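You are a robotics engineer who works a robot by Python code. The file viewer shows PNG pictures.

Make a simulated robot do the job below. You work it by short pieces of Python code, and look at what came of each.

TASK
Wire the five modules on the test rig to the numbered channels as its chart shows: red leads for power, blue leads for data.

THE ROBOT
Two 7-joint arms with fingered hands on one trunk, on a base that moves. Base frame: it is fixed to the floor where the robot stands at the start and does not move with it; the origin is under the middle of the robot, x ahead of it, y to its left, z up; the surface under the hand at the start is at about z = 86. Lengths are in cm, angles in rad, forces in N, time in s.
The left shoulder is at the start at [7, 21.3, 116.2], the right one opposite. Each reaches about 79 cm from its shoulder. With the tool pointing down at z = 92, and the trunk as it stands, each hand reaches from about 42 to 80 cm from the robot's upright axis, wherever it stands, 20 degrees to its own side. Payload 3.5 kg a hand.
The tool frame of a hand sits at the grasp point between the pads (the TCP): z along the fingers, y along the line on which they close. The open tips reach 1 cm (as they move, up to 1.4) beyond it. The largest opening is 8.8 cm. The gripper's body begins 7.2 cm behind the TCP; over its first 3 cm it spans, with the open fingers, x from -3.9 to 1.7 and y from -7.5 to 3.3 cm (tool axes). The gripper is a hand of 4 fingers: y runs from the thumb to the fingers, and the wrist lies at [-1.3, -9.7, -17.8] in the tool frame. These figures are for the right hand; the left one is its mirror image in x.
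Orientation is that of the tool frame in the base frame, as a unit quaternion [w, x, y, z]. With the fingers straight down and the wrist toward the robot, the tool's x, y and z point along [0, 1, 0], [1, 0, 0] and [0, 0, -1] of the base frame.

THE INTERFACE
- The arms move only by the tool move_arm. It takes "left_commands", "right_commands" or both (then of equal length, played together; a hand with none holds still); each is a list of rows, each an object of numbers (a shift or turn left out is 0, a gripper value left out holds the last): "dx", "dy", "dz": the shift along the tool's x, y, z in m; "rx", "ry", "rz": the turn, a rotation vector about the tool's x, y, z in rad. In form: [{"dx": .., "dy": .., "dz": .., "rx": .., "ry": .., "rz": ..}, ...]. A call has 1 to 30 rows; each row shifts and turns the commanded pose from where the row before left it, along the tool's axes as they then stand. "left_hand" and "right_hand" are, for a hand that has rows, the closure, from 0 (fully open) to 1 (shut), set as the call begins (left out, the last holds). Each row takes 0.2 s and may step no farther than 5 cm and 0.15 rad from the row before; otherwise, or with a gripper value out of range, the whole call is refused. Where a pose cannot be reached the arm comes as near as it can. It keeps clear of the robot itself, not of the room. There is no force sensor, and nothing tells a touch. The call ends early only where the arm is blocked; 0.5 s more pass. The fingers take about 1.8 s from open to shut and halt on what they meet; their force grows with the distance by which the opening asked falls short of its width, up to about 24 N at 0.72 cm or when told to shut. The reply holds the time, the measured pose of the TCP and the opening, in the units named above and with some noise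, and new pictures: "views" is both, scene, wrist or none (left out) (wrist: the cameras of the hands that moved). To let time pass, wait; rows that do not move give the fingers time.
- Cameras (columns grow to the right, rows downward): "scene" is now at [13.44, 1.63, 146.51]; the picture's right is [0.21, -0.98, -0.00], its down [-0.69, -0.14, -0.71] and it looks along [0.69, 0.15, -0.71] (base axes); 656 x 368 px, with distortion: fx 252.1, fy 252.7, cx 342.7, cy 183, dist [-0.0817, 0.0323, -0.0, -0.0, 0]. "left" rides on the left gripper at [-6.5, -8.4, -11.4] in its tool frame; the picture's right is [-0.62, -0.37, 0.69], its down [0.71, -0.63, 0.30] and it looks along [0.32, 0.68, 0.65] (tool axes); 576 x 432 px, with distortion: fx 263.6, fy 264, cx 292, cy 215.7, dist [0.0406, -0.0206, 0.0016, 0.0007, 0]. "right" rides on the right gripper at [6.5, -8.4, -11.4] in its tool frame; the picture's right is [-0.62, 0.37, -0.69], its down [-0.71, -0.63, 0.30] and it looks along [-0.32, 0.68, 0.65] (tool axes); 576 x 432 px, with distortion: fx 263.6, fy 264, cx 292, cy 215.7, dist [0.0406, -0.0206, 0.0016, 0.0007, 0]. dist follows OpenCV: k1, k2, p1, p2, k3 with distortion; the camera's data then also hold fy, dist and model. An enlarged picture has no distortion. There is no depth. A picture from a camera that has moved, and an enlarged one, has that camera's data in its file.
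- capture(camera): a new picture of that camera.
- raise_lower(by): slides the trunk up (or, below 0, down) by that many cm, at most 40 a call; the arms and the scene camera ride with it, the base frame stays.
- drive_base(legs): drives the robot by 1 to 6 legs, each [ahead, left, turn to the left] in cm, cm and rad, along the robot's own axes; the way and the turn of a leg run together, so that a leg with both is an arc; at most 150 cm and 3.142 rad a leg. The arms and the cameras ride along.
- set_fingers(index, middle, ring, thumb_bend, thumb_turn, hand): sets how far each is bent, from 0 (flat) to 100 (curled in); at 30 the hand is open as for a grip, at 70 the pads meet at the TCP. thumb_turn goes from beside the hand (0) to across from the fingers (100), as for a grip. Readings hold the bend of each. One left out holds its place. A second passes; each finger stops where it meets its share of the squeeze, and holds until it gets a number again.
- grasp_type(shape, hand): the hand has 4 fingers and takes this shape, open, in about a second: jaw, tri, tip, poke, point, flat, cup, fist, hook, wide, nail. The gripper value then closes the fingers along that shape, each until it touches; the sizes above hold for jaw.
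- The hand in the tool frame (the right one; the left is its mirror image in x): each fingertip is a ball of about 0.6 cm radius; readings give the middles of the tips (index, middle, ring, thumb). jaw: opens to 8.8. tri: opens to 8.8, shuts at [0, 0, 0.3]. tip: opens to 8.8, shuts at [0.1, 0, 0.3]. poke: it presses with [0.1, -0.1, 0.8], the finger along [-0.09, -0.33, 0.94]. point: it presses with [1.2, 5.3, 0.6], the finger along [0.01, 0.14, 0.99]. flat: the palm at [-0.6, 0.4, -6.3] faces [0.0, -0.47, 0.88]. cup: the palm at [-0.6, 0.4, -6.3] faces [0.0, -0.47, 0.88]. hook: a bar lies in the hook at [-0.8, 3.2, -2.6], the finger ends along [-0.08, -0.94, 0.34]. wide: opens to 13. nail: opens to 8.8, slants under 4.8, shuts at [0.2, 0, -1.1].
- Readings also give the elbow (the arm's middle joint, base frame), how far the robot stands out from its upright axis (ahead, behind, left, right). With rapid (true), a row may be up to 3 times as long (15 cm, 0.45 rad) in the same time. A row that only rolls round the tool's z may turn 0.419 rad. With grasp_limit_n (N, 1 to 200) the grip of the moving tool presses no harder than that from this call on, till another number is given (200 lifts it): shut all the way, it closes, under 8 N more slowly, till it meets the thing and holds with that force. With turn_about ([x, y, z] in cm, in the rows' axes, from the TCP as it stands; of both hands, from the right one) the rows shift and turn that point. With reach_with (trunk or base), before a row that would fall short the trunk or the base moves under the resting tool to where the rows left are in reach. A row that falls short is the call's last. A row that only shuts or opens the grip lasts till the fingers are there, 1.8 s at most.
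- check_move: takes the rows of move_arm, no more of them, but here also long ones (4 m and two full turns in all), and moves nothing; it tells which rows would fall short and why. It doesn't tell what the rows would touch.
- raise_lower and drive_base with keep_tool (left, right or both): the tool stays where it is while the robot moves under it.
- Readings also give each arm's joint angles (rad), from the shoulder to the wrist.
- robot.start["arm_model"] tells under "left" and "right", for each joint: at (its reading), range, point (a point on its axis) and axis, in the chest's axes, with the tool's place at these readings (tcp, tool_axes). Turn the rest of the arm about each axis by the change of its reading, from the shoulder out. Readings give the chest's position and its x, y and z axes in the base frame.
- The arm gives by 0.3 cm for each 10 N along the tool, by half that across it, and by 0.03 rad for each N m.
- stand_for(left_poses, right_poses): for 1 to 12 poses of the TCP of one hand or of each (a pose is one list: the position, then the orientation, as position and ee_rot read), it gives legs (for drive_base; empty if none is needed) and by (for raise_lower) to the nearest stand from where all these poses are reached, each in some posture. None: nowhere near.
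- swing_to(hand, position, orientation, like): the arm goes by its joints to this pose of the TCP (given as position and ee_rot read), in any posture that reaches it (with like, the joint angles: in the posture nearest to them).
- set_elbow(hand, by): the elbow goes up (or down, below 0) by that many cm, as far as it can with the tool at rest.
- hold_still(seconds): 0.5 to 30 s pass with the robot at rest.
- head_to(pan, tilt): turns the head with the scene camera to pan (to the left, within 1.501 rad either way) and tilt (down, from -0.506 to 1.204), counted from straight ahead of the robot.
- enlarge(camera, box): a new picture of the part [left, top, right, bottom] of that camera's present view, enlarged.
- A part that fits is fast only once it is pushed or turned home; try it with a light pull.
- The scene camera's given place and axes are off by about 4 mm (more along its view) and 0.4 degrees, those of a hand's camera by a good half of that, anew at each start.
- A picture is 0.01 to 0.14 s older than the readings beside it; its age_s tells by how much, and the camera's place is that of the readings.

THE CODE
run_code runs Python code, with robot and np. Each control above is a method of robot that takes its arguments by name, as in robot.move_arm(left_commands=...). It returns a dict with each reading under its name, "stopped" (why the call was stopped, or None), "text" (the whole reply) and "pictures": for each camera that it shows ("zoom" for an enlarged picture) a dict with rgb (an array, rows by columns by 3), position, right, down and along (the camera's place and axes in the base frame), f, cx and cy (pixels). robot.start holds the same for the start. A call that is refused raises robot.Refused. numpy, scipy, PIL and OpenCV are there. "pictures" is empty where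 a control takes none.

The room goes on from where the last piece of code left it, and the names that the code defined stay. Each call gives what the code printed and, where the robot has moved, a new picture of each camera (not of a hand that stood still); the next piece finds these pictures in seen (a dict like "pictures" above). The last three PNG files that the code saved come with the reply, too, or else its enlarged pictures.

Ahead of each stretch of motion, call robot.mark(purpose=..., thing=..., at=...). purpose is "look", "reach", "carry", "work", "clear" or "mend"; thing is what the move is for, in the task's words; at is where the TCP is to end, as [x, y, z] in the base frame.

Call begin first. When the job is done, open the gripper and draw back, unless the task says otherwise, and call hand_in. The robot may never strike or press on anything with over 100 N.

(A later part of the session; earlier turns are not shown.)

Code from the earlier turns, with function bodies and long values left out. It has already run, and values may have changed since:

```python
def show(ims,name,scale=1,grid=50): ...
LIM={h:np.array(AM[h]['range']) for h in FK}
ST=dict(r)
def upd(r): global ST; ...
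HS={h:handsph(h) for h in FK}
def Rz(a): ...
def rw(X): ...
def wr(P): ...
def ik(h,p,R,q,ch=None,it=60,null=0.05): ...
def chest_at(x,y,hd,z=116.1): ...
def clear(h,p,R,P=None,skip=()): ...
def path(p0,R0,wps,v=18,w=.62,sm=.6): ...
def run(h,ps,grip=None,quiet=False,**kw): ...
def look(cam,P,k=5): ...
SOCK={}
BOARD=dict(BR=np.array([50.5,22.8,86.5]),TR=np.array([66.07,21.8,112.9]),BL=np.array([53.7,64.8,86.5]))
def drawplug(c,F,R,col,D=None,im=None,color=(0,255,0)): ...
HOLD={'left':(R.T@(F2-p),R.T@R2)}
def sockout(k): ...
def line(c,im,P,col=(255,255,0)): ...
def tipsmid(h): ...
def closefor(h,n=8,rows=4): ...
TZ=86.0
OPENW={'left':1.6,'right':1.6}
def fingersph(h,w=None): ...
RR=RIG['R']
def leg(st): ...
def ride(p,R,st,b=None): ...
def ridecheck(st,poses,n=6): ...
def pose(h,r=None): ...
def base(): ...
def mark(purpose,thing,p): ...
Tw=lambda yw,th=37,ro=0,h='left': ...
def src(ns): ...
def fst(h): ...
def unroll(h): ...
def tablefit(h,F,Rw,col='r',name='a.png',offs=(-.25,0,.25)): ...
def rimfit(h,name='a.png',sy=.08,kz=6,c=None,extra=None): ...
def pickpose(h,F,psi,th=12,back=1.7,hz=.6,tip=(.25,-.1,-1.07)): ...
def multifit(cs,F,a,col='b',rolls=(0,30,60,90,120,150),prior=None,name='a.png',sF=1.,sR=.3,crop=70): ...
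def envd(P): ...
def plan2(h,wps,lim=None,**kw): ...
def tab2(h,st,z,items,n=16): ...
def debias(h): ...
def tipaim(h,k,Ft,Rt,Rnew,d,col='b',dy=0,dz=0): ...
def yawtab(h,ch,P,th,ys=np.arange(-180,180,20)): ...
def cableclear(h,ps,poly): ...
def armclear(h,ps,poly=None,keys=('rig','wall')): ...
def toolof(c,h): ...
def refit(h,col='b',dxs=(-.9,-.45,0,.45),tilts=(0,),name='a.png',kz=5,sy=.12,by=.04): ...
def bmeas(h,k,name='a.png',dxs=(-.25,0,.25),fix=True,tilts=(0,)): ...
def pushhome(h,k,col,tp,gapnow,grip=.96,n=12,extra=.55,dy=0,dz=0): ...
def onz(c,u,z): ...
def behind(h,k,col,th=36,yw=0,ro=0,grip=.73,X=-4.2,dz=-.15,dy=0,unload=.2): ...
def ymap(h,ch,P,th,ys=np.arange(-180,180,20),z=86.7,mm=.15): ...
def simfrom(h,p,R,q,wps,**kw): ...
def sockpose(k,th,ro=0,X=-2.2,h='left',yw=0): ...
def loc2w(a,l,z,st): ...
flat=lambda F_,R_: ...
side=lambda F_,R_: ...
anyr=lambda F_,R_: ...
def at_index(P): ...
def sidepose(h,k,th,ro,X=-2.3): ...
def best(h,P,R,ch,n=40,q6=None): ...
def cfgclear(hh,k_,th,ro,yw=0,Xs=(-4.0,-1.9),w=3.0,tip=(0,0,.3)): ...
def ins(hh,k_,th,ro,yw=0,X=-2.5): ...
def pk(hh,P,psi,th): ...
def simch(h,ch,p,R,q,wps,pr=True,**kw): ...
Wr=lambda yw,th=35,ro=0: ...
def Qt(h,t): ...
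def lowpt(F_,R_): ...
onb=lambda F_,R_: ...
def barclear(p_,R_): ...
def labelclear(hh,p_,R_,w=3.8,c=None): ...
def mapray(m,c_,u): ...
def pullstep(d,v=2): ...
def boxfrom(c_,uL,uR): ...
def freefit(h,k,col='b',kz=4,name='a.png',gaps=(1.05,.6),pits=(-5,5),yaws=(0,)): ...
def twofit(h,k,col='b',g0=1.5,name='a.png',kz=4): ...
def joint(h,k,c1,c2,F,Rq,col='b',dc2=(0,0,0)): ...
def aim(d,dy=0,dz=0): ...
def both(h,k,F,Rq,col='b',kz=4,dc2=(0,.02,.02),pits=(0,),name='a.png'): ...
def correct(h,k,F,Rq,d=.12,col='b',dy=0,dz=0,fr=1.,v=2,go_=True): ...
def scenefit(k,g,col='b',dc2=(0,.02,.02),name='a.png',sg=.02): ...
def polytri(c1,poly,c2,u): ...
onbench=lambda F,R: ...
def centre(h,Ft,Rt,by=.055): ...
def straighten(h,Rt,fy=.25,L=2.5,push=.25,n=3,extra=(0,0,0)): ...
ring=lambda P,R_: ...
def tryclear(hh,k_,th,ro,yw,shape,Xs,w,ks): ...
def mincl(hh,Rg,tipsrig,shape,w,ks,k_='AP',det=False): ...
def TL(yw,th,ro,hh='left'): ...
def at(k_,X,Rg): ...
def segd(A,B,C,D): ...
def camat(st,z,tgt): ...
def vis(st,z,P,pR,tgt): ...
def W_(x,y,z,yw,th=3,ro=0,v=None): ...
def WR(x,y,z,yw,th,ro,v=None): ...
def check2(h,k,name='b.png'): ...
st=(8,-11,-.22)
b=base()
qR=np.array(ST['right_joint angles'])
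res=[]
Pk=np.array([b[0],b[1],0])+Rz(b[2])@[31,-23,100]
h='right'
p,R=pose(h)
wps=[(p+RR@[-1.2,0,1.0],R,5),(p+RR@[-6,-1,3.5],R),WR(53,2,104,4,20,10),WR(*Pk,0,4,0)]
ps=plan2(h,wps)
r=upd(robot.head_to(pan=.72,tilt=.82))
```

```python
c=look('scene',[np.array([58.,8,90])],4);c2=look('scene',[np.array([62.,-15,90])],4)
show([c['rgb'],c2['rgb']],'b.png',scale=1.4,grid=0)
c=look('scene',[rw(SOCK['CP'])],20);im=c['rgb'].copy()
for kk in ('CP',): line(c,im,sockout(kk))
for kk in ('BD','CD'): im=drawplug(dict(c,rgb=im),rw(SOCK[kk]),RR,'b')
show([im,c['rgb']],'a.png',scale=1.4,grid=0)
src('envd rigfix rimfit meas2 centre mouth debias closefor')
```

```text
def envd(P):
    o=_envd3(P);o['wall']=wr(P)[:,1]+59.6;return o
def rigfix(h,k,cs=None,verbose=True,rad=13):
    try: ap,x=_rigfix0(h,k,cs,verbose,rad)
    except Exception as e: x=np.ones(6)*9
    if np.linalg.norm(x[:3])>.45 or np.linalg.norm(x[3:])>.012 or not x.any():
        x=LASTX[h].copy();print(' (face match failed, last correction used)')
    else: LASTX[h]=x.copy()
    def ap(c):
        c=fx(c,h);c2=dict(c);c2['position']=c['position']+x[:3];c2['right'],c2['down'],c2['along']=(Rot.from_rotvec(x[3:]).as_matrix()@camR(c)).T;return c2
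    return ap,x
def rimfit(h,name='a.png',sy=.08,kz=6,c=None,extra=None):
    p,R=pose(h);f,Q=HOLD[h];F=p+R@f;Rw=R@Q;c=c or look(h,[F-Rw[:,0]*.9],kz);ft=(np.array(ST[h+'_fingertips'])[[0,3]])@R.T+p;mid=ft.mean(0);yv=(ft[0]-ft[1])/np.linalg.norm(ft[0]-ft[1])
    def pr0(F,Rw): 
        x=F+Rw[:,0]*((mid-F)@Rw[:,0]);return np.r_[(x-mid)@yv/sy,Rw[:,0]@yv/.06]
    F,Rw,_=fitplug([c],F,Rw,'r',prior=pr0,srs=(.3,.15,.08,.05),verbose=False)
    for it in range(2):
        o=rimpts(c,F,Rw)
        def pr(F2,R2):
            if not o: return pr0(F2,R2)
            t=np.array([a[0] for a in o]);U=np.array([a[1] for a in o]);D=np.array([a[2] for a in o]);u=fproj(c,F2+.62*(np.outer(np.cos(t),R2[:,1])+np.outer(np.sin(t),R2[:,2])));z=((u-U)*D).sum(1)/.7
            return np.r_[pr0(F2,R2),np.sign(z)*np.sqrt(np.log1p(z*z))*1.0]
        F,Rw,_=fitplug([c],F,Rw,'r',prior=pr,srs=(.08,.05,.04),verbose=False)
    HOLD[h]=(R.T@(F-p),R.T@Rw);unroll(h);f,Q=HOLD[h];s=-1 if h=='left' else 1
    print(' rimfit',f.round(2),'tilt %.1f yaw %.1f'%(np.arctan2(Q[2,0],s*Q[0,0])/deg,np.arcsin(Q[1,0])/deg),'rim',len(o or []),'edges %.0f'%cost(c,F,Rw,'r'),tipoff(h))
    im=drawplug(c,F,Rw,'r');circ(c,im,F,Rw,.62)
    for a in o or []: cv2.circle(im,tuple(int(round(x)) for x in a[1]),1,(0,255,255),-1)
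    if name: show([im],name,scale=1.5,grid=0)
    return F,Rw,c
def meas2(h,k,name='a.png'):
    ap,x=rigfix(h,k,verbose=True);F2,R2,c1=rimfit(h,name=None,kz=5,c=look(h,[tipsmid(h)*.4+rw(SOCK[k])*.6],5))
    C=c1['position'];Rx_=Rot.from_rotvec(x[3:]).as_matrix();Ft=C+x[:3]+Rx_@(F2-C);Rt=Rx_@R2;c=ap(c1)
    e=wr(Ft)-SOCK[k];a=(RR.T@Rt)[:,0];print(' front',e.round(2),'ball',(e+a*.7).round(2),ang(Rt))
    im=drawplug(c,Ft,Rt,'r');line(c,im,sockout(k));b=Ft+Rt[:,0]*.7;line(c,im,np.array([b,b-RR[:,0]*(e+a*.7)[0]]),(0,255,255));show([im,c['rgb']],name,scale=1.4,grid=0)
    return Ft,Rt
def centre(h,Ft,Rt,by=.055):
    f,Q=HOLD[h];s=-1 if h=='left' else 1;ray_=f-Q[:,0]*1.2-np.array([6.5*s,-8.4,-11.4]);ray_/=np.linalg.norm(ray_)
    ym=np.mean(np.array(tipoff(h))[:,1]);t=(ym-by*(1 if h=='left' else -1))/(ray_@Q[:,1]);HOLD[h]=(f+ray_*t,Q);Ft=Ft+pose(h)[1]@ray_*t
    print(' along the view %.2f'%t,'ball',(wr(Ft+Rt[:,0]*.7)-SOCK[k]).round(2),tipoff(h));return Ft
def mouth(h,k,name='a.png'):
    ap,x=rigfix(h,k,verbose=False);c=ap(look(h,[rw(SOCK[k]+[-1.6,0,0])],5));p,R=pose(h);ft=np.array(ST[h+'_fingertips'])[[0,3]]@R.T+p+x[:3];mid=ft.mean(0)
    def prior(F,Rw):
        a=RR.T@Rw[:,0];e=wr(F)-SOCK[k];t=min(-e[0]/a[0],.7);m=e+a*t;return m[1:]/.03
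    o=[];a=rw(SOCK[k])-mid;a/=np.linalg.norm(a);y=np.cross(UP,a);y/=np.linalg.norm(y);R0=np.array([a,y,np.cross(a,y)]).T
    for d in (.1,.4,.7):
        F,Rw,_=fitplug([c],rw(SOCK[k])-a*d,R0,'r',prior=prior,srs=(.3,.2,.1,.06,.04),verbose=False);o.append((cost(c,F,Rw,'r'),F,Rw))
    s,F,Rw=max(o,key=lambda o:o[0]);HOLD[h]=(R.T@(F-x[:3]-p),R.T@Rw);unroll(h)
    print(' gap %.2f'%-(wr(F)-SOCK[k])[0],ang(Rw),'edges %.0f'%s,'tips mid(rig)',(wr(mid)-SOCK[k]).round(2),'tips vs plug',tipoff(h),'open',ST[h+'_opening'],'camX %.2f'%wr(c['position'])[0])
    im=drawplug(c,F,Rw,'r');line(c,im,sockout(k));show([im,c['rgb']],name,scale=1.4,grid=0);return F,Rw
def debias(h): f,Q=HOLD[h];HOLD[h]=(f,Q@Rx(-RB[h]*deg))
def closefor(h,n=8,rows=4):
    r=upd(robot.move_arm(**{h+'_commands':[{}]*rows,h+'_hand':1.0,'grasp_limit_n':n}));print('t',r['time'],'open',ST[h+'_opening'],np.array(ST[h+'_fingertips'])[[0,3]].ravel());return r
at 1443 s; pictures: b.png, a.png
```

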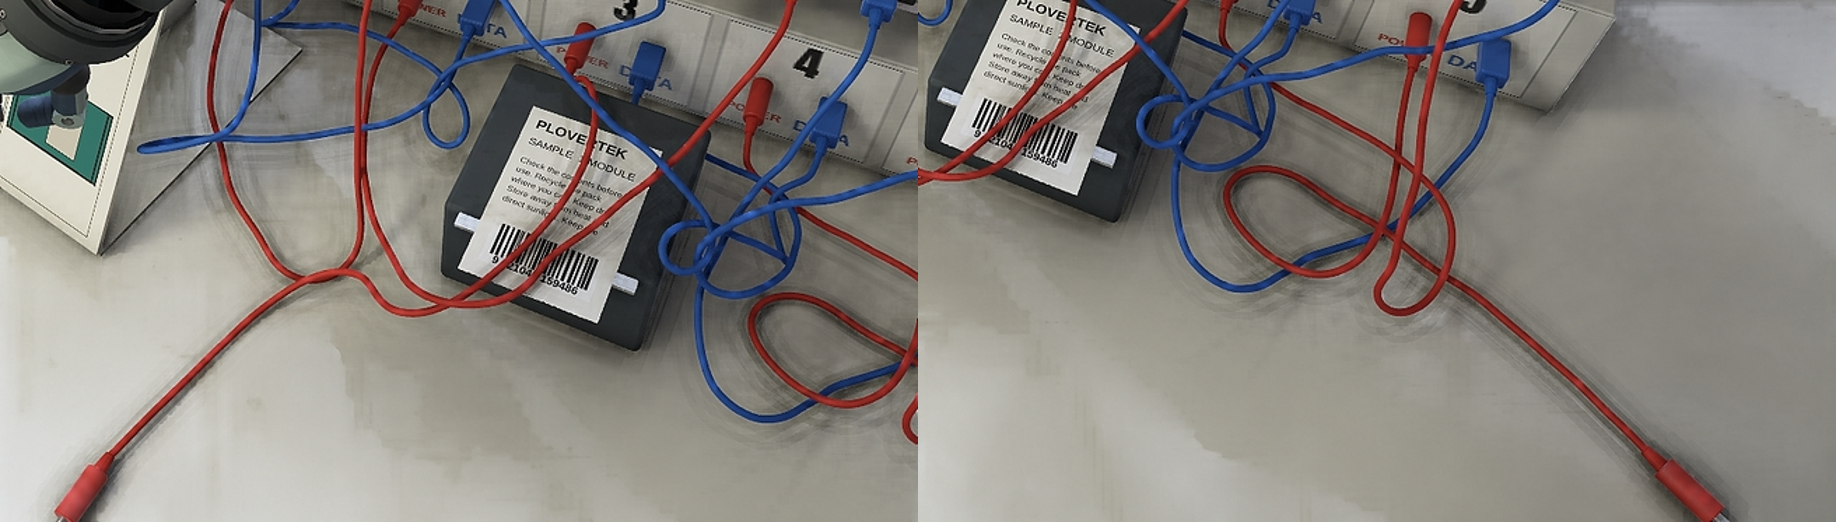

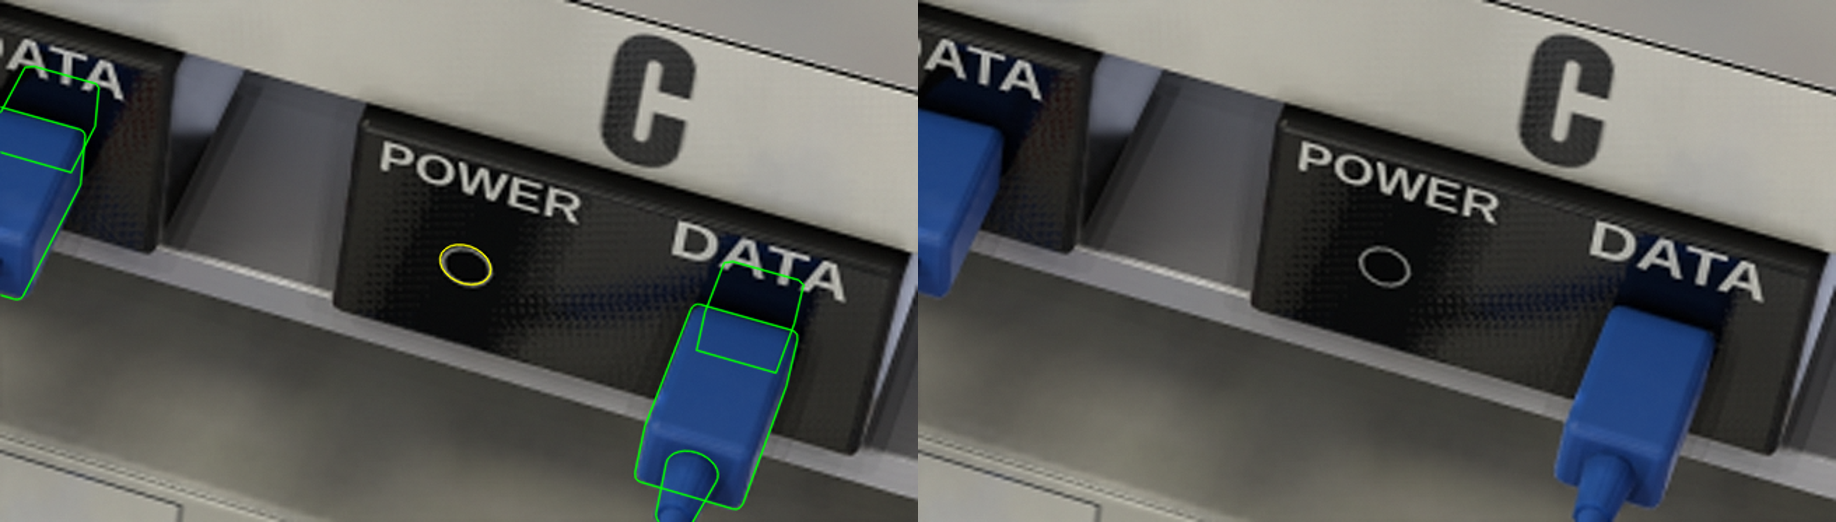

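```python
c=look('scene',[np.array([52.,14,87])],9);c2=look('left',[np.array([50.,15,87])],3)
show([c['rgb'],c2['rgb']],'b.png',scale=1.4,grid=0)
c=look('scene',[np.array([38.,19.5,86.6])],16)
F2,R2=multifit([c],np.array([36.75,19.55,86.65]),np.array([-1.,0,0]),col='r',prior=onbench,sF=.3)
```

```text
104 [36.73 19.53 86.65] yaw 179 pitch -0 roll -0
at 1443 s; pictures: b.png, a.png
```

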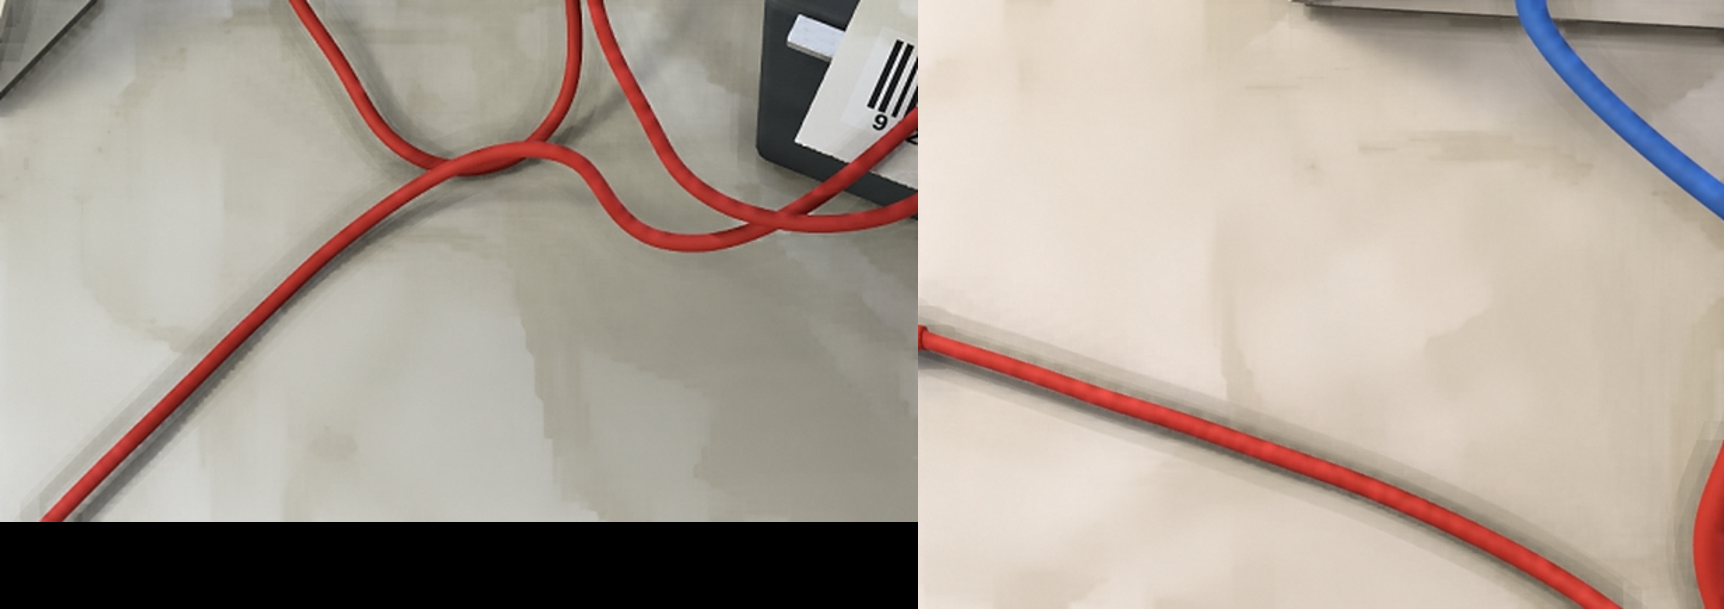

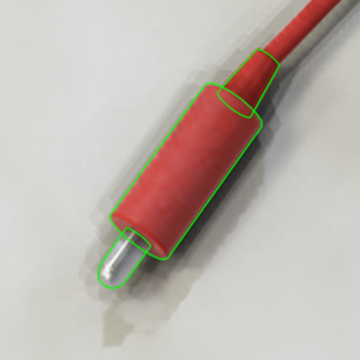

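```python
h='left';print({k_:(wr(v)-SOCK['AP']).round(1).tolist() for k_,v in BOARD.items()})
C=robot.capture(camera='scene')['pictures']['scene']['position'];C=np.array(C);print(C,(wr(C)-SOCK['AP']).round(1))
ks=['AD','BP','BD'];res=[]
for yw in (-8,0,4,8,14):
  for th in (-4,0,3,6,10):
    for ro in (-26,-20,-14,-8,0):
        Rg=TL(yw,th,ro)
        m=min(mincl(h,Rg,np.array([X,0,0]),'nail',1.4,ks) for X in (-3.25,-2.5))
        pR=at('AP',[-3.1,0,0],Rg);S=np.r_[HS['left'],fingersph('left',1.4)];Wp=S[:,:3]@pR[1].T+pR[0]
        L_=np.linspace(C,rw(SOCK['AP']),400)[:-4];bb=(np.linalg.norm(Wp[:,None]-L_[None],axis=2).min(1)-S[:,3])
        res.append((round(m,2),yw,th,ro,round(bb.min(),2),int(bb.argmin())))
for r in sorted(res,reverse=True)[:25]: print(r,mincl(h,TL(*r[1:4]),np.array([-3.25,0,0]),'nail',1.4,ks,det=True))
print(envd(L_)['board'].min())
```

```text
{'BR': [-24.1, -0.0, -16.2], 'TR': [-8.9, -3.5, 10.2], 'BL': [-14.2, 40.9, -16.2]}
[ 20.62  -8.   157.44] [-56.3 -32.2  54.8]
(np.float64(0.49), 0, -4, -14, np.float64(-0.42), 35) {'rig': (1.2, 34), 'board': (0.8, 46), 'AD': (0.7, 44)}
(np.float64(0.46), 4, 0, -14, np.float64(-0.43), 35) {'rig': (1.4, 34), 'board': (0.5, 17), 'AD': (0.6, 44)}
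(np.float64(0.43), 8, 0, -14, np.float64(-0.28), 35) {'rig': (1.2, 34), 'board': (0.8, 17), 'AD': (0.6, 44)}
(np.float64(0.4), 14, 3, -20, np.float64(-0.03), 35) {'rig': (1.1, 34), 'board': (0.6, 32), 'AD': (1.0, 44)}
(np.float64(0.39), 14, 6, -20, np.float64(-0.14), 35) {'rig': (1.4, 34), 'board': (0.4, 17), 'AD': (1.0, 44)}
(np.float64(0.39), 8, 0, -20, np.float64(-0.11), 35) {'rig': (1.2, 34), 'board': (0.4, 32), 'AD': (1.0, 44)}
(np.float64(0.39), 0, -4, -20, np.float64(-0.22), 35) {'rig': (1.2, 34), 'board': (0.4, 32), 'AD': (1.0, 44)}
(np.float64(0.38), 14, 3, -14, np.float64(-0.19), 35) {'rig': (1.1, 34), 'board': (0.9, 17), 'AD': (0.6, 44)}
(np.float64(0.36), 14, 6, -14, np.float64(-0.31), 35) {'rig': (1.4, 34), 'board': (0.4, 17), 'AD': (0.6, 44)}
(np.float64(0.34), 8, 3, -20, np.float64(-0.22), 35) {'rig': (1.5, 34), 'board': (0.3, 17), 'AD': (1.0, 44)}
(np.float64(0.29), 8, 3, -14, np.float64(-0.41), 35) {'rig': (1.5, 34), 'board': (0.3, 17), 'AD': (0.6, 44)}
(np.float64(0.29), 4, -4, -20, np.float64(-0.09), 35) {'rig': (1.0, 34), 'board': (0.4, 32), 'AD': (1.0, 44)}
(np.float64(0.28), 4, -4, -14, np.float64(-0.26), 35) {'rig': (1.0, 34), 'board': (0.9, 46), 'AD': (0.6, 44)}
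(np.float64(0.27), 14, 3, -8, np.float64(-0.19), 35) {'rig': (1.1, 34), 'board': (0.9, 17), 'AD': (0.3, 44)}
(np.float64(0.26), 14, 6, -8, np.float64(-0.3), 35) {'rig': (1.4, 34), 'board': (0.5, 15), 'AD': (0.3, 44)}
(np.float64(0.26), 4, 0, -20, np.float64(-0.23), 35) {'rig': (1.4, 34), 'board': (0.3, 32), 'AD': (1.0, 44)}
(np.float64(0.25), 8, 0, -8, np.float64(-0.28), 35) {'rig': (1.2, 34), 'board': (0.8, 17), 'AD': (0.3, 44)}
(np.float64(0.25), 4, -4, -8, np.float64(-0.26), 35) {'rig': (1.0, 34), 'board': (1.0, 46), 'AD': (0.3, 44)}
(np.float64(0.24), 8, 3, -8, np.float64(-0.4), 35) {'rig': (1.4, 34), 'board': (0.3, 17), 'AD': (0.2, 44)}
(np.float64(0.24), 4, 0, -8, np.float64(-0.43), 35) {'rig': (1.4, 34), 'board': (0.4, 17), 'AD': (0.3, 44)}
(np.float64(0.24), 0, -4, -8, np.float64(-0.41), 35) {'rig': (1.2, 34), 'board': (0.8, 17), 'AD': (0.3, 44)}
(np.float64(0.18), 14, 6, -26, np.float64(-0.01), 44) {'rig': (1.4, 34), 'board': (0.2, 32), 'AD': (1.3, 44)}
(np.float64(0.17), 0, 0, -14, np.float64(-0.59), 35) {'rig': (1.6, 34), 'board': (0.2, 17), 'AD': (0.7, 44)}
(np.float64(0.15), 0, 0, -20, np.float64(-0.34), 35) {'rig': (1.6, 34), 'board': (0.1, 32), 'AD': (1.0, 44)}
(np.float64(0.15), -8, -4, -8, np.float64(-0.7), 35) {'rig': (1.4, 33), 'board': (0.1, 19), 'AD': (0.5, 44)}
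1.7047073619724027
at 1443 s; pictures: none, as the robot has not moved
```

```python
b=base();qL=np.array(ST['left_joint angles'])
def camp(z,pan): return chest_at(*b,z)[0]+Rz(b[2])@(np.array([4.9,0,29.95])+Rz(pan)@[8.45,0,0])
print(camp(127.5,.72),C)
tgt=rw(SOCK['AP'])
for (yw,th,ro) in ((8,0,-16),(12,2,-18),(14,3,-17)):
    Rg=TL(yw,th,ro);pR=at('AP',[-3.1,0,0],Rg);S=np.r_[HS['left'],fingersph('left',1.4)];Wp=S[:,:3]@pR[1].T+pR[0]
    print((yw,th,ro),mincl(h,Rg,np.array([-3.25,0,0]),'nail',1.4,ks,det=True),mincl(h,Rg,np.array([-2.5,0,0]),'nail',1.4,ks,det=True))
    for z in (112,118,124,128,134):
        q,e,P=ik(h,*pR,np.array([2.11,.39,-.36,1.26,.25,-.76,1.28]),chest_at(*b,z),it=60,null=.1);o=[]
        for pan in (.4,.72,1.0,1.3):
            Cc=camp(z,pan);L_=np.linspace(Cc,tgt,400)[:-4];bb=(np.linalg.norm(Wp[:,None]-L_[None],axis=2).min(1)-S[:,3])
            a=min(segd(Cc,tgt,P[1],P[3])-6,segd(Cc,tgt,P[3],(P[3]+P[4])/2)-5.8,segd(Cc,tgt,(P[3]+P[4])/2,P[5])-4.6)
            o.append('pan %.1f: %.2f/%d arm %.1f card %.1f'%(pan,bb.min(),bb.argmin(),a,envd(L_)['board'].min()))
        print('  z',z,'e %.2f m %.2f'%(e,np.minimum(q-LIM[h][:,0],LIM[h][:,1]-q).min()),P[3].round(0),' | '.join(o))
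```

```text
[ 21.207  -7.277 157.45 ] [ 20.62  -8.   157.44]
(8, 0, -16) {'rig': (1.2, 34), 'board': (0.7, 32), 'AD': (0.7, 44)} {'rig': (0.4, 34), 'board': (1.1, 32), 'AD': (0.7, 44)}
  z 112 e 0.00 m 0.65 [ 45.  12. 128.] pan 0.4: 0.08/44 arm -0.7 card 2.8 | pan 0.7: 0.23/44 arm -2.1 card 2.4 | pan 1.0: 0.35/44 arm -3.2 card 2.0 | pan 1.3: 0.48/44 arm -4.4 card 1.6
  z 118 e 0.00 m 0.69 [ 46.  13. 132.] pan 0.4: 0.18/35 arm -0.2 card 2.5 | pan 0.7: 0.18/35 arm -1.6 card 2.1 | pan 1.0: 0.23/35 arm -2.7 card 1.7 | pan 1.3: 0.32/35 arm -3.8 card 1.4
  z 124 e 0.00 m 0.73 [ 47.  14. 135.] pan 0.4: -0.12/35 arm 0.1 card 2.2 | pan 0.7: -0.11/35 arm -1.4 card 1.8 | pan 1.0: -0.06/35 arm -2.5 card 1.4 | pan 1.3: 0.04/35 arm -3.6 card 1.1
  z 128 e 0.00 m 0.75 [ 48.  14. 137.] pan 0.4: -0.30/35 arm 0.1 card 2.0 | pan 0.7: -0.29/35 arm -1.3 card 1.6 | pan 1.0: -0.23/35 arm -2.5 card 1.3 | pan 1.3: -0.13/35 arm -3.6 card 0.9
  z 134 e 0.00 m 0.78 [ 49.  15. 138.] pan 0.4: -0.56/35 arm -0.1 card 1.8 | pan 0.7: -0.54/35 arm -1.4 card 1.4 | pan 1.0: -0.46/35 arm -2.5 card 1.0 | pan 1.3: -0.34/35 arm -3.5 card 0.7
(12, 2, -18) {'rig': (1.2, 34), 'board': (0.7, 32), 'AD': (0.9, 44)} {'rig': (0.4, 34), 'board': (1.0, 32), 'AD': (0.9, 44)}
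  z 112 e 0.00 m 0.67 [ 45.  13. 128.] pan 0.4: 0.07/44 arm -0.2 card 2.8 | pan 0.7: 0.21/44 arm -1.7 card 2.4 | pan 1.0: 0.33/44 arm -2.9 card 2.0 | pan 1.3: 0.46/44 arm -4.0 card 1.6
  z 118 e 0.00 m 0.71 [ 46.  14. 132.] pan 0.4: 0.12/44 arm 0.3 card 2.5 | pan 0.7: 0.26/44 arm -1.1 card 2.1 | pan 1.0: 0.34/35 arm -2.3 card 1.7 | pan 1.3: 0.41/35 arm -3.4 card 1.4
  z 124 e 0.00 m 0.75 [ 47.  14. 135.] pan 0.4: 0.01/35 arm 0.6 card 2.2 | pan 0.7: 0.00/35 arm -0.9 card 1.8 | pan 1.0: 0.05/35 arm -2.1 card 1.4 | pan 1.3: 0.13/35 arm -3.2 card 1.1
  z 128 e 0.00 m 0.78 [ 48.  15. 137.] pan 0.4: -0.18/35 arm 0.6 card 2.0 | pan 0.7: -0.18/35 arm -0.8 card 1.6 | pan 1.0: -0.13/35 arm -2.0 card 1.3 | pan 1.3: -0.05/35 arm -3.1 card 0.9
  z 134 e 0.00 m 0.81 [ 49.  15. 138.] pan 0.4: -0.44/35 arm 0.4 card 1.8 | pan 0.7: -0.43/35 arm -1.0 card 1.4 | pan 1.0: -0.38/35 arm -2.0 card 1.0 | pan 1.3: -0.28/35 arm -3.0 card 0.7
(14, 3, -17) {'rig': (1.1, 34), 'board': (0.9, 17), 'AD': (0.8, 44)} {'rig': (0.4, 34), 'board': (1.2, 32), 'AD': (0.8, 44)}
  z 112 e 0.00 m 0.66 [ 45.  13. 128.] pan 0.4: 0.13/44 arm -0.6 card 2.8 | pan 0.7: 0.27/44 arm -2.0 card 2.4 | pan 1.0: 0.39/44 arm -3.2 card 2.0 | pan 1.3: 0.52/44 arm -4.4 card 1.6
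  z 118 e 0.00 m 0.70 [ 46.  13. 132.] pan 0.4: 0.19/44 arm -0.0 card 2.5 | pan 0.7: 0.29/35 arm -1.5 card 2.1 | pan 1.0: 0.34/35 arm -2.7 card 1.7 | pan 1.3: 0.41/35 arm -3.7 card 1.4
  z 124 e 0.00 m 0.74 [ 47.  14. 135.] pan 0.4: -0.00/35 arm 0.3 card 2.2 | pan 0.7: 0.00/35 arm -1.2 card 1.8 | pan 1.0: 0.05/35 arm -2.4 card 1.4 | pan 1.3: 0.14/35 arm -3.5 card 1.1
  z 128 e 0.00 m 0.77 [ 48.  14. 137.] pan 0.4: -0.19/35 arm 0.3 card 2.0 | pan 0.7: -0.18/35 arm -1.1 card 1.6 | pan 1.0: -0.12/35 arm -2.3 card 1.3 | pan 1.3: -0.03/35 arm -3.4 card 0.9
  z 134 e 0.00 m 0.80 [ 49.  15. 138.] pan 0.4: -0.44/35 arm 0.1 card 1.8 | pan 0.7: -0.42/35 arm -1.3 card 1.4 | pan 1.0: -0.36/35 arm -2.3 card 1.0 | pan 1.3: -0.25/35 arm -3.3 card 0.7
at 1443 s; pictures: none, as the robot has not moved
```

```python
res=[]
for yw in (-4,0,4,8,14):
  for th in (-12,-9,-6,-3,0,3):
    for ro in (-22,-17,-12,-8):
        Rg=TL(yw,th,ro)
        m=min(mincl(h,Rg,np.array([-4.1,0,0]),'nail',2.0,ks),mincl(h,Rg,np.array([-3.2,0,0]),'nail',.6,ks))
        res.append((round(m,2),yw,th,ro))
for r in sorted(res,reverse=True)[:10]: print(r,mincl(h,TL(*r[1:4]),np.array([-4.1,0,0]),'nail',2.0,ks,det=True),mincl(h,TL(*r[1:4]),np.array([-3.2,0,0]),'nail',.6,ks,det=True))
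pg,Rg=pickpose(h,F2,179,th=5,back=2.0,hz=.62);OPENW[h]=2.3
wps=[W_(48,19,101,-25,3),W_(49.5,17,96.5,-85,3),W_(44,19,93,-135,4),(pg+[.5,0,3.4],Rg),(pg+[0,0,2.6],Rg,5)]
ps=plan2(h,wps);p,R=pose(h);_=simfrom(h,p,R,qL,wps);print(ST['left_shape'],ST['left_opening'])
```

```text
(np.float64(0.68), 4, -6, -12) {'rig': (1.7, 34), 'board': (0.8, 32), 'AD': (0.7, 44)} {'rig': (0.8, 34), 'board': (1.0, 46), 'AD': (0.7, 44)}
(np.float64(0.68), 0, -9, -12) {'rig': (1.6, 34), 'board': (0.7, 46), 'AD': (0.8, 44)} {'rig': (0.7, 34), 'board': (0.9, 46), 'AD': (0.7, 44)}
(np.float64(0.62), 8, -3, -12) {'rig': (1.8, 34), 'board': (0.7, 17), 'AD': (0.6, 44)} {'rig': (0.9, 34), 'board': (1.1, 46), 'AD': (0.7, 44)}
(np.float64(0.59), 8, -6, -12) {'rig': (1.5, 34), 'board': (0.9, 32), 'AD': (0.6, 44)} {'rig': (0.6, 34), 'board': (1.1, 46), 'AD': (0.7, 44)}
(np.float64(0.56), 0, -6, -12) {'rig': (1.9, 34), 'board': (0.6, 19), 'AD': (0.8, 44)} {'rig': (1.0, 34), 'board': (0.9, 46), 'AD': (0.7, 44)}
(np.float64(0.54), -4, -9, -12) {'rig': (1.8, 34), 'board': (0.5, 46), 'AD': (0.8, 44)} {'rig': (0.9, 34), 'board': (0.9, 46), 'AD': (0.7, 44)}
(np.float64(0.54), -4, -12, -12) {'rig': (1.6, 33), 'board': (0.5, 46), 'AD': (0.8, 44)} {'rig': (0.7, 33), 'board': (0.9, 46), 'AD': (0.7, 44)}
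(np.float64(0.53), -4, -9, -8) {'rig': (1.8, 34), 'board': (0.6, 46), 'AD': (0.6, 44)} {'rig': (0.9, 34), 'board': (0.9, 46), 'AD': (0.5, 44)}
(np.float64(0.52), 4, -9, -12) {'rig': (1.4, 34), 'board': (0.9, 46), 'AD': (0.7, 44)} {'rig': (0.5, 34), 'board': (1.0, 46), 'AD': (0.7, 44)}
(np.float64(0.5), 0, -6, -8) {'rig': (1.9, 34), 'board': (0.6, 17), 'AD': (0.6, 44)} {'rig': (1.0, 34), 'board': (0.9, 46), 'AD': (0.5, 44)}
sim rows 35 err 2.39 margin 0.01 q [ 1.95  0.74 -0.65  1.95 -0.84 -0.39 -2.17] elbow [ 44.  25. 133.] {'rig': (19.0, 36, 0), 'board': (7.2, 46, 16), 'table': (2.6, 40, 33), 'wall': (59.8, 49, 8), 'box': (10.4, 41, 18)} 
check: left hand would fall short: row 10, 11, 12, 13, 14 (row 10: joint 4 at its end (1 is at the shoulder); short by 1.2 cm and 0.244 rad; another posture of the arm reaches t 
0.24/3 0.22/3 0.19/3 0.15/3 0.12/3 0.09/3 0.06/3 0.04/3 0.02/3 0.01/3! 0.01/3! 0.01/3! 0.01/3! 0.01/3! 0.01/3! 0.01/3! 0.02/3 0.05/3 0.08/3 0.10/3 0.13/3 0.16/3 0.20/3 0.24/3 0.29/3 0.33/3 0.37/3 0.41/3 0.45/3 0.48/3 0.52/3 0.54/3 0.56/3 0.56/3 0.56/3 [ 1.95  0.74 -0.65  1.95 -0.84 -0.39 -2.17] {'rig': 19.0, 'board': 7.2, 'table': 2.6, 'wall': 59.8, 'box': 10.4}
nail 1.94
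at 1443 s; pictures: scene
```

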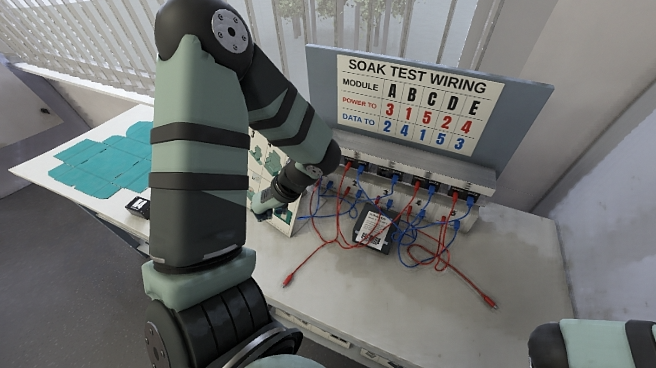

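```python
wps=[W_(47,20.5,97,5,3),W_(48.5,19,93.5,-35,2),W_(48.5,18.5,92.5,-85,0),W_(44,19.3,91.5,-135,3),(pg+[.5,0,3.2],Rg),(pg+[0,0,2.6],Rg,5)]
ps=plan2(h,wps);_=simfrom(h,p,R,qL,wps)
if plan2.ok:
    mark('reach','red plug of channel 3',pg)
    run(h,ps+[ps[-1]],grip=.775);fst(h)
    F2,R2=tablefit(h,F2,R2,'r')
```

```text
sim rows 35 err 0.00 margin 0.10 q [ 1.94  0.73 -0.66  1.95 -0.86 -0.39 -2.16] elbow [ 44.  24. 133.] {'rig': (18.0, 36, 3), 'board': (5.1, 42, 11), 'table': (2.6, 40, 33), 'wall': (58.9, 49, 6), 'box': (10.8, 42, 18)} 
check: every row is in reach 
0.24/3 0.23/3 0.21/3 0.20/3 0.20/3 0.20/3 0.18/3 0.16/3 0.15/3 0.14/3 0.14/3 0.13/3 0.11/3 0.11/3 0.10/3 0.10/3 0.11/3 0.13/3 0.14/3 0.16/3 0.19/3 0.21/3 0.25/3 0.28/3 0.32/3 0.36/3 0.40/3 0.43/3 0.47/3 0.50/3 0.53/3 0.55/3 0.56/3 0.57/3 0.57/3 [ 1.94  0.73 -0.66  1.95 -0.86 -0.39 -2.16] {'rig': 18.0, 'board': 5.1, 'table': 2.6, 'wall': 58.9, 'box': 10.8}
t 1451.0 left [38.86 19.32 88.02] err [-0.02 -0.07 -0.11] [-0.   0.2  0. ] open 1.94 q [ 2.16  0.92 -0.58  1.98 -0.49 -0.45 -2.3 ] chest z 127.37
 open 1.94 tips [[-0.2, 1.62, -1.01], [-0.22, -1.58, -1.18]] dist 3.20 bend [71.0, 93.0, 95.0, 50.0, 100.0] t 1451.0
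 fit 96 [36.91 19.53 86.59] yaw 173.6 pitch -0.8 roll 0.0
 tips vs plug [[-1.86, 1.81, 2.42], [-1.88, -1.39, 2.59]] mid [-1.87  0.21  2.51]
at 1451 s; pictures: scene, left, a.png
```

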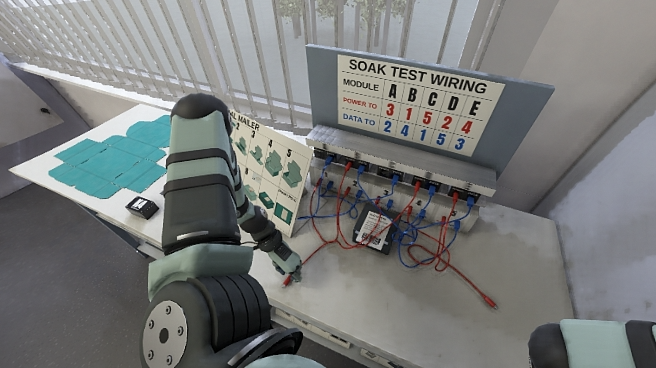

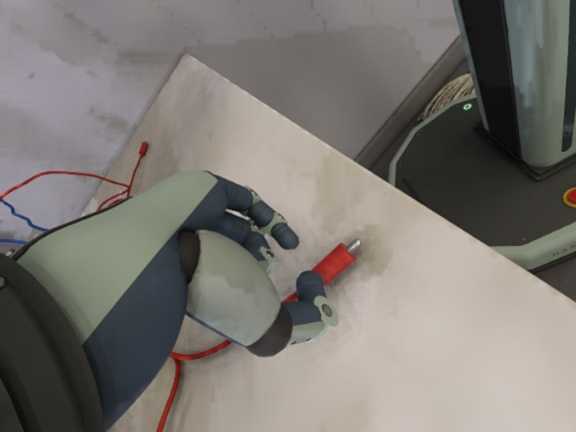

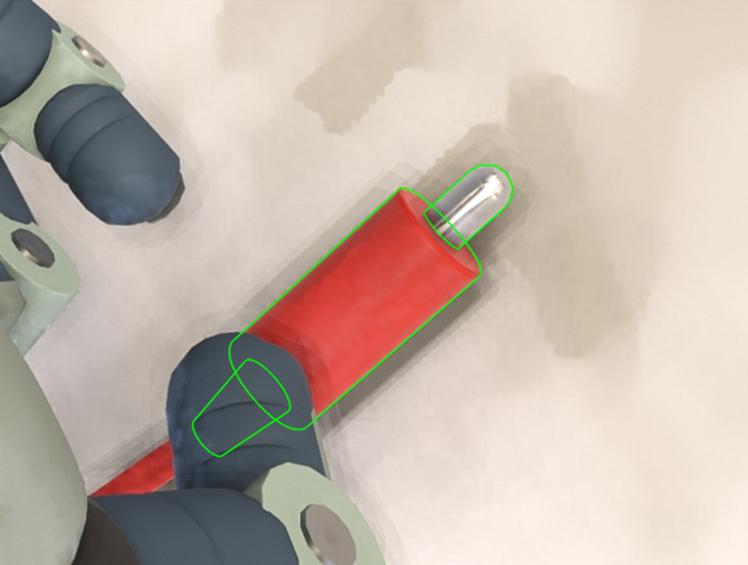

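```python
p,R=pose(h);m=tipsmid(h);tg=F2-R2[:,0]*1.95;tg[2]=TZ+.6;q=p+(tg-m)
run(h,path(p,R,[(np.r_[q[:2],p[2]-1.0],R),(q,R)],v=3.5,sm=.3)+[(q,R)]);print((tipsmid(h)-tg).round(2))
F2b,R2b=tablefit(h,F2,R2,'r',offs=(0,))
```

```text
t 1452.5 left [39.06 19.51 85.51] err [ 0.08 -0.02  0.02] [-0.  -0.1 -0.1] open 1.96 q [ 2.04  0.98 -0.46  1.9  -0.47 -0.45 -2.3 ] chest z 127.37
[ 0.08 -0.02  0.02]
 fit 128 [37.06 19.54 86.51] yaw 174.5 pitch -1.9 roll 0.0
 tips vs plug [[-1.86, 1.66, -0.04], [-1.92, -1.54, 0.13]] mid [-1.89  0.06  0.05]
at 1453 s; pictures: scene, left, a.png
```

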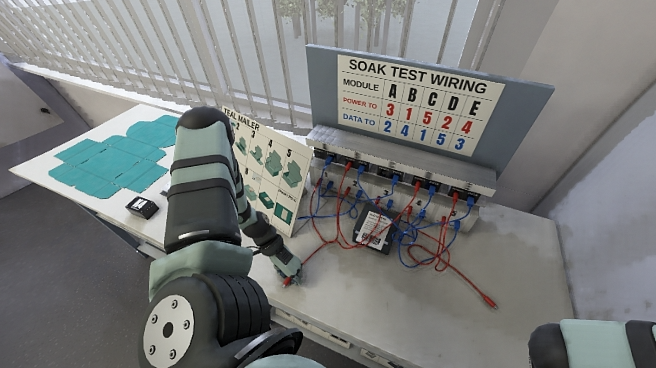

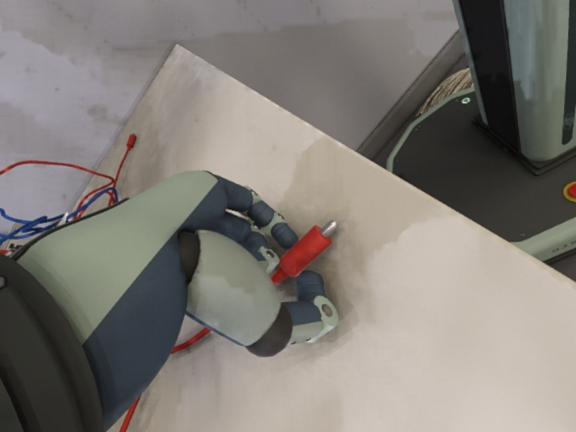

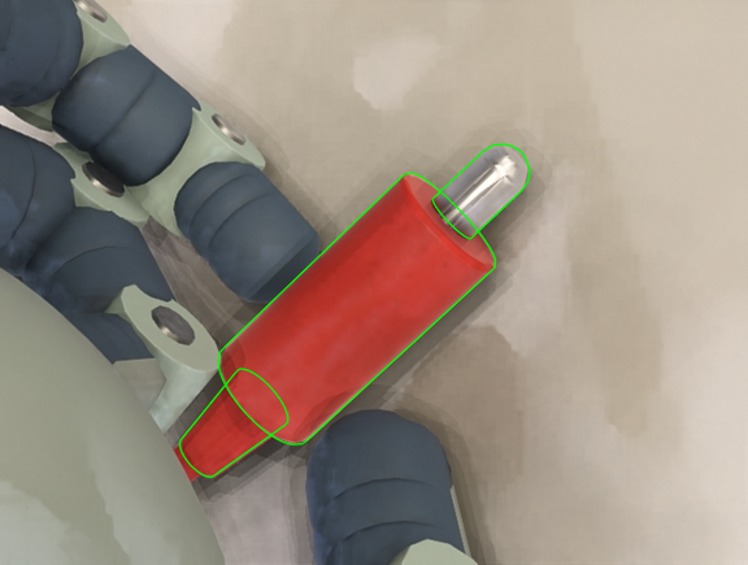

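```python
closefor(h,7,5);p,R=pose(h);HOLD[h]=(R.T@(F2b-p),R.T@R2b);unroll(h);F,Rw=refit(h,'r')
```

```text
t 1454.0 open 0.82 [-0.25  0.84 -1.13 -0.13 -1.22 -1.18]
 refit [142, 142, 142, 99] [-2.17 -0.18 -0.87] tilt 9.6 yaw 0.9 yaw 174.1 pitch -4.7 roll 0.1 [[-1.92, 1.06, -0.07], [-2.08, -1.0, -0.04]]
at 1454 s; pictures: scene, left, a.png
```

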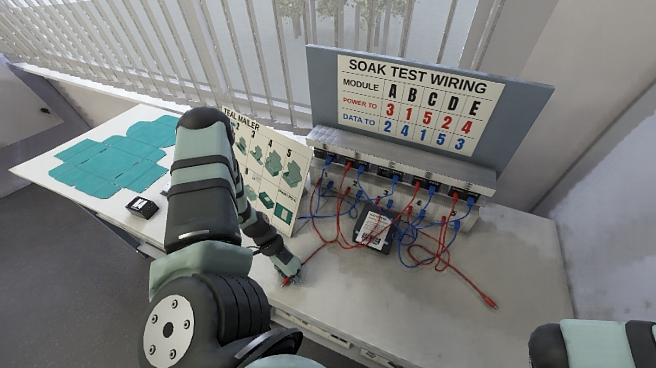

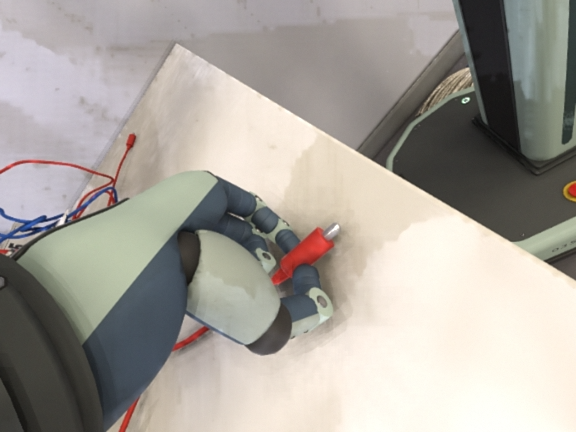

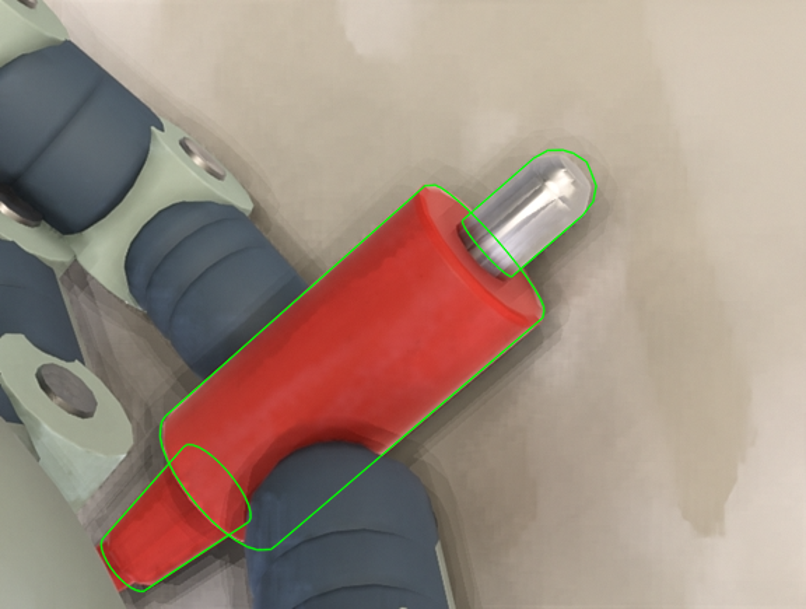

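```python
k='AP';OPENW[h]=1.4;p,R=pose(h);qL=np.array(ST['left_joint angles'])
stg=at('AP',[-7.5,-12,3.6],TL(8,0,-12))
wps=[(p+[.3,0,2.5],R,5),W_(44,19,92,-138,3),W_(48.8,18,93,-85,0),W_(51,17,95.5,-35,0),W_(56,16,100.5,2,0,-4),stg]
ps=plan2(h,wps,v=14,w=.6);_=simfrom(h,p,R,qL,wps)
if plan2.ok:
    mark('carry','red plug of channel 3 to module A power',at('AP',[-3.3,0,0],TL(8,0,-16))[0])
    run(h,ps,grasp_limit_n=8);fst(h);F,Rw=refit(h,'r')
```

```text
sim rows 37 err 0.00 margin 0.10 q [ 2.2   0.19 -0.05  1.39  0.75 -0.81  1.3 ] elbow [ 46.   9. 142.] {'rig': (6.1, 35, 36), 'board': (4.4, 42, 33), 'table': (0.0, 40, 0), 'wall': (54.8, 53, 24), 'box': (8.3, 44, 27)} 
check: every row is in reach 
0.61/3 0.60/3 0.58/3 0.56/3 0.54/3 0.51/3 0.47/3 0.44/3 0.40/3 0.36/3 0.32/3 0.28/3 0.25/3 0.22/3 0.19/3 0.16/3 0.14/3 0.12/3 0.11/3 0.10/3 0.10/3 0.11/3 0.13/3 0.15/3 0.18/3 0.23/3 0.29/3 0.35/3 0.42/3 0.52/3 0.57/1 0.58/1 0.59/1 0.59/1 0.59/1 [ 2.2   0.19 -0.05  1.39  0.74 -0.81  1.31] {'rig': 6.1, 'board': 4.5, 'table': 0.0, 'wall': 54.8, 'box': 8.3}
t 1462.5 left [ 66.82  17.07 105.21] err [-0.02  0.14  0.09] [-0.1 -0.  -0.1] open 0.75 q [ 2.2   0.28  0.09  1.37  0.94 -0.74  1.19] chest z 127.39
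 open 0.75 tips [[-0.25, 0.84, -1.13], [-0.34, -1.17, -1.2]] dist 2.01 bend [74.0, 100.0, 100.0, 50.0, 100.0] t 1462.5
 refit [121, 121, 120, 80] [-2.24 -0.2  -0.96] tilt 5.3 yaw 1.3 yaw 7.9 pitch -7.0 roll -11.7 [[-1.97, 1.08, -0.01], [-1.93, -0.93, 0.07]]
at 1463 s; pictures: scene, left, a.png
```

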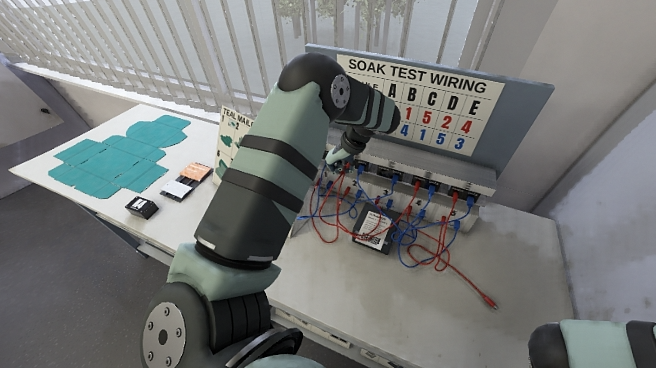

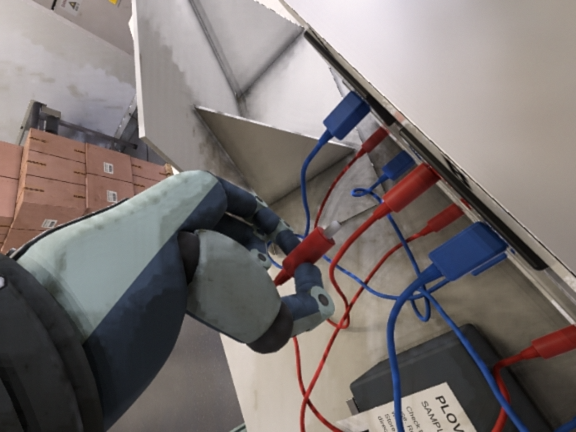

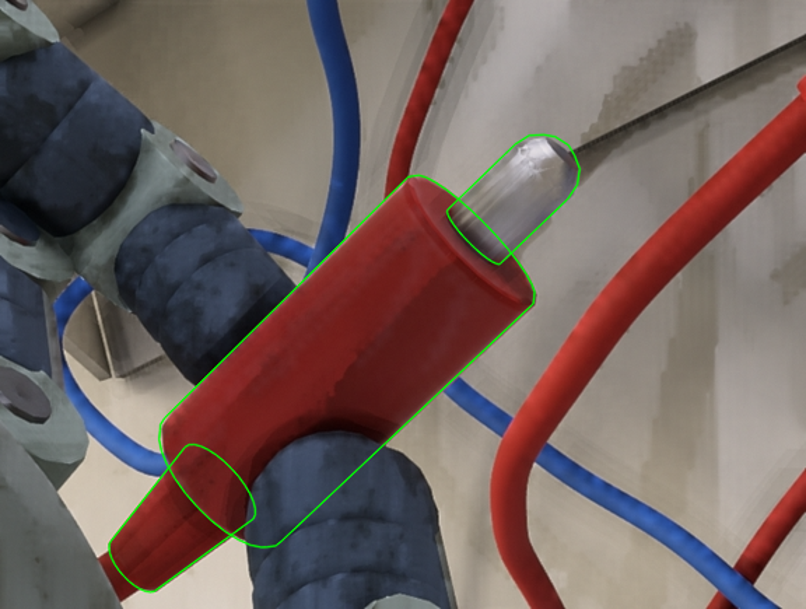

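```python
Ft,Rt,c1=rimfit(h,name='b.png');Ft=centre(h,Ft,Rt);H_AP=HOLD[h];print(H_AP[0].round(2))
c=look(h,[BOARD['TR']+[0,6,0]],1.6);im=c['rgb'].copy()
TLc=BOARD['TR']+BOARD['BL']-BOARD['BR']
line(c,im,np.linspace(BOARD['TR'],TLc,20));line(c,im,np.linspace(BOARD['TR'],BOARD['BR'],20))
line(c,im,rw(np.linspace([0,8,22.2],[0,29.3,22.2],20)),(0,255,255))
c2=look('scene',[BOARD['TR']],8);im2=c2['rgb'].copy();line(c2,im2,np.linspace(BOARD['TR'],TLc,20));line(c2,im2,np.linspace(BOARD['TR'],BOARD['BR'],20))
show([im,im2],'a.png',scale=1.5,grid=0)
```

```text
rimfit [-2.28 -0.22 -1.  ] tilt 3.8 yaw -0.1 rim 19 edges 123 [[-2.03, 1.05, -0.01], [-1.94, -0.96, 0.07]]
 along the view -0.02 ball [ -4.79 -11.58   3.53] [[-2.04, 1.06, -0.02], [-1.95, -0.95, 0.05]]
[-2.28 -0.23 -1.02]
at 1463 s; pictures: b.png, a.png
```

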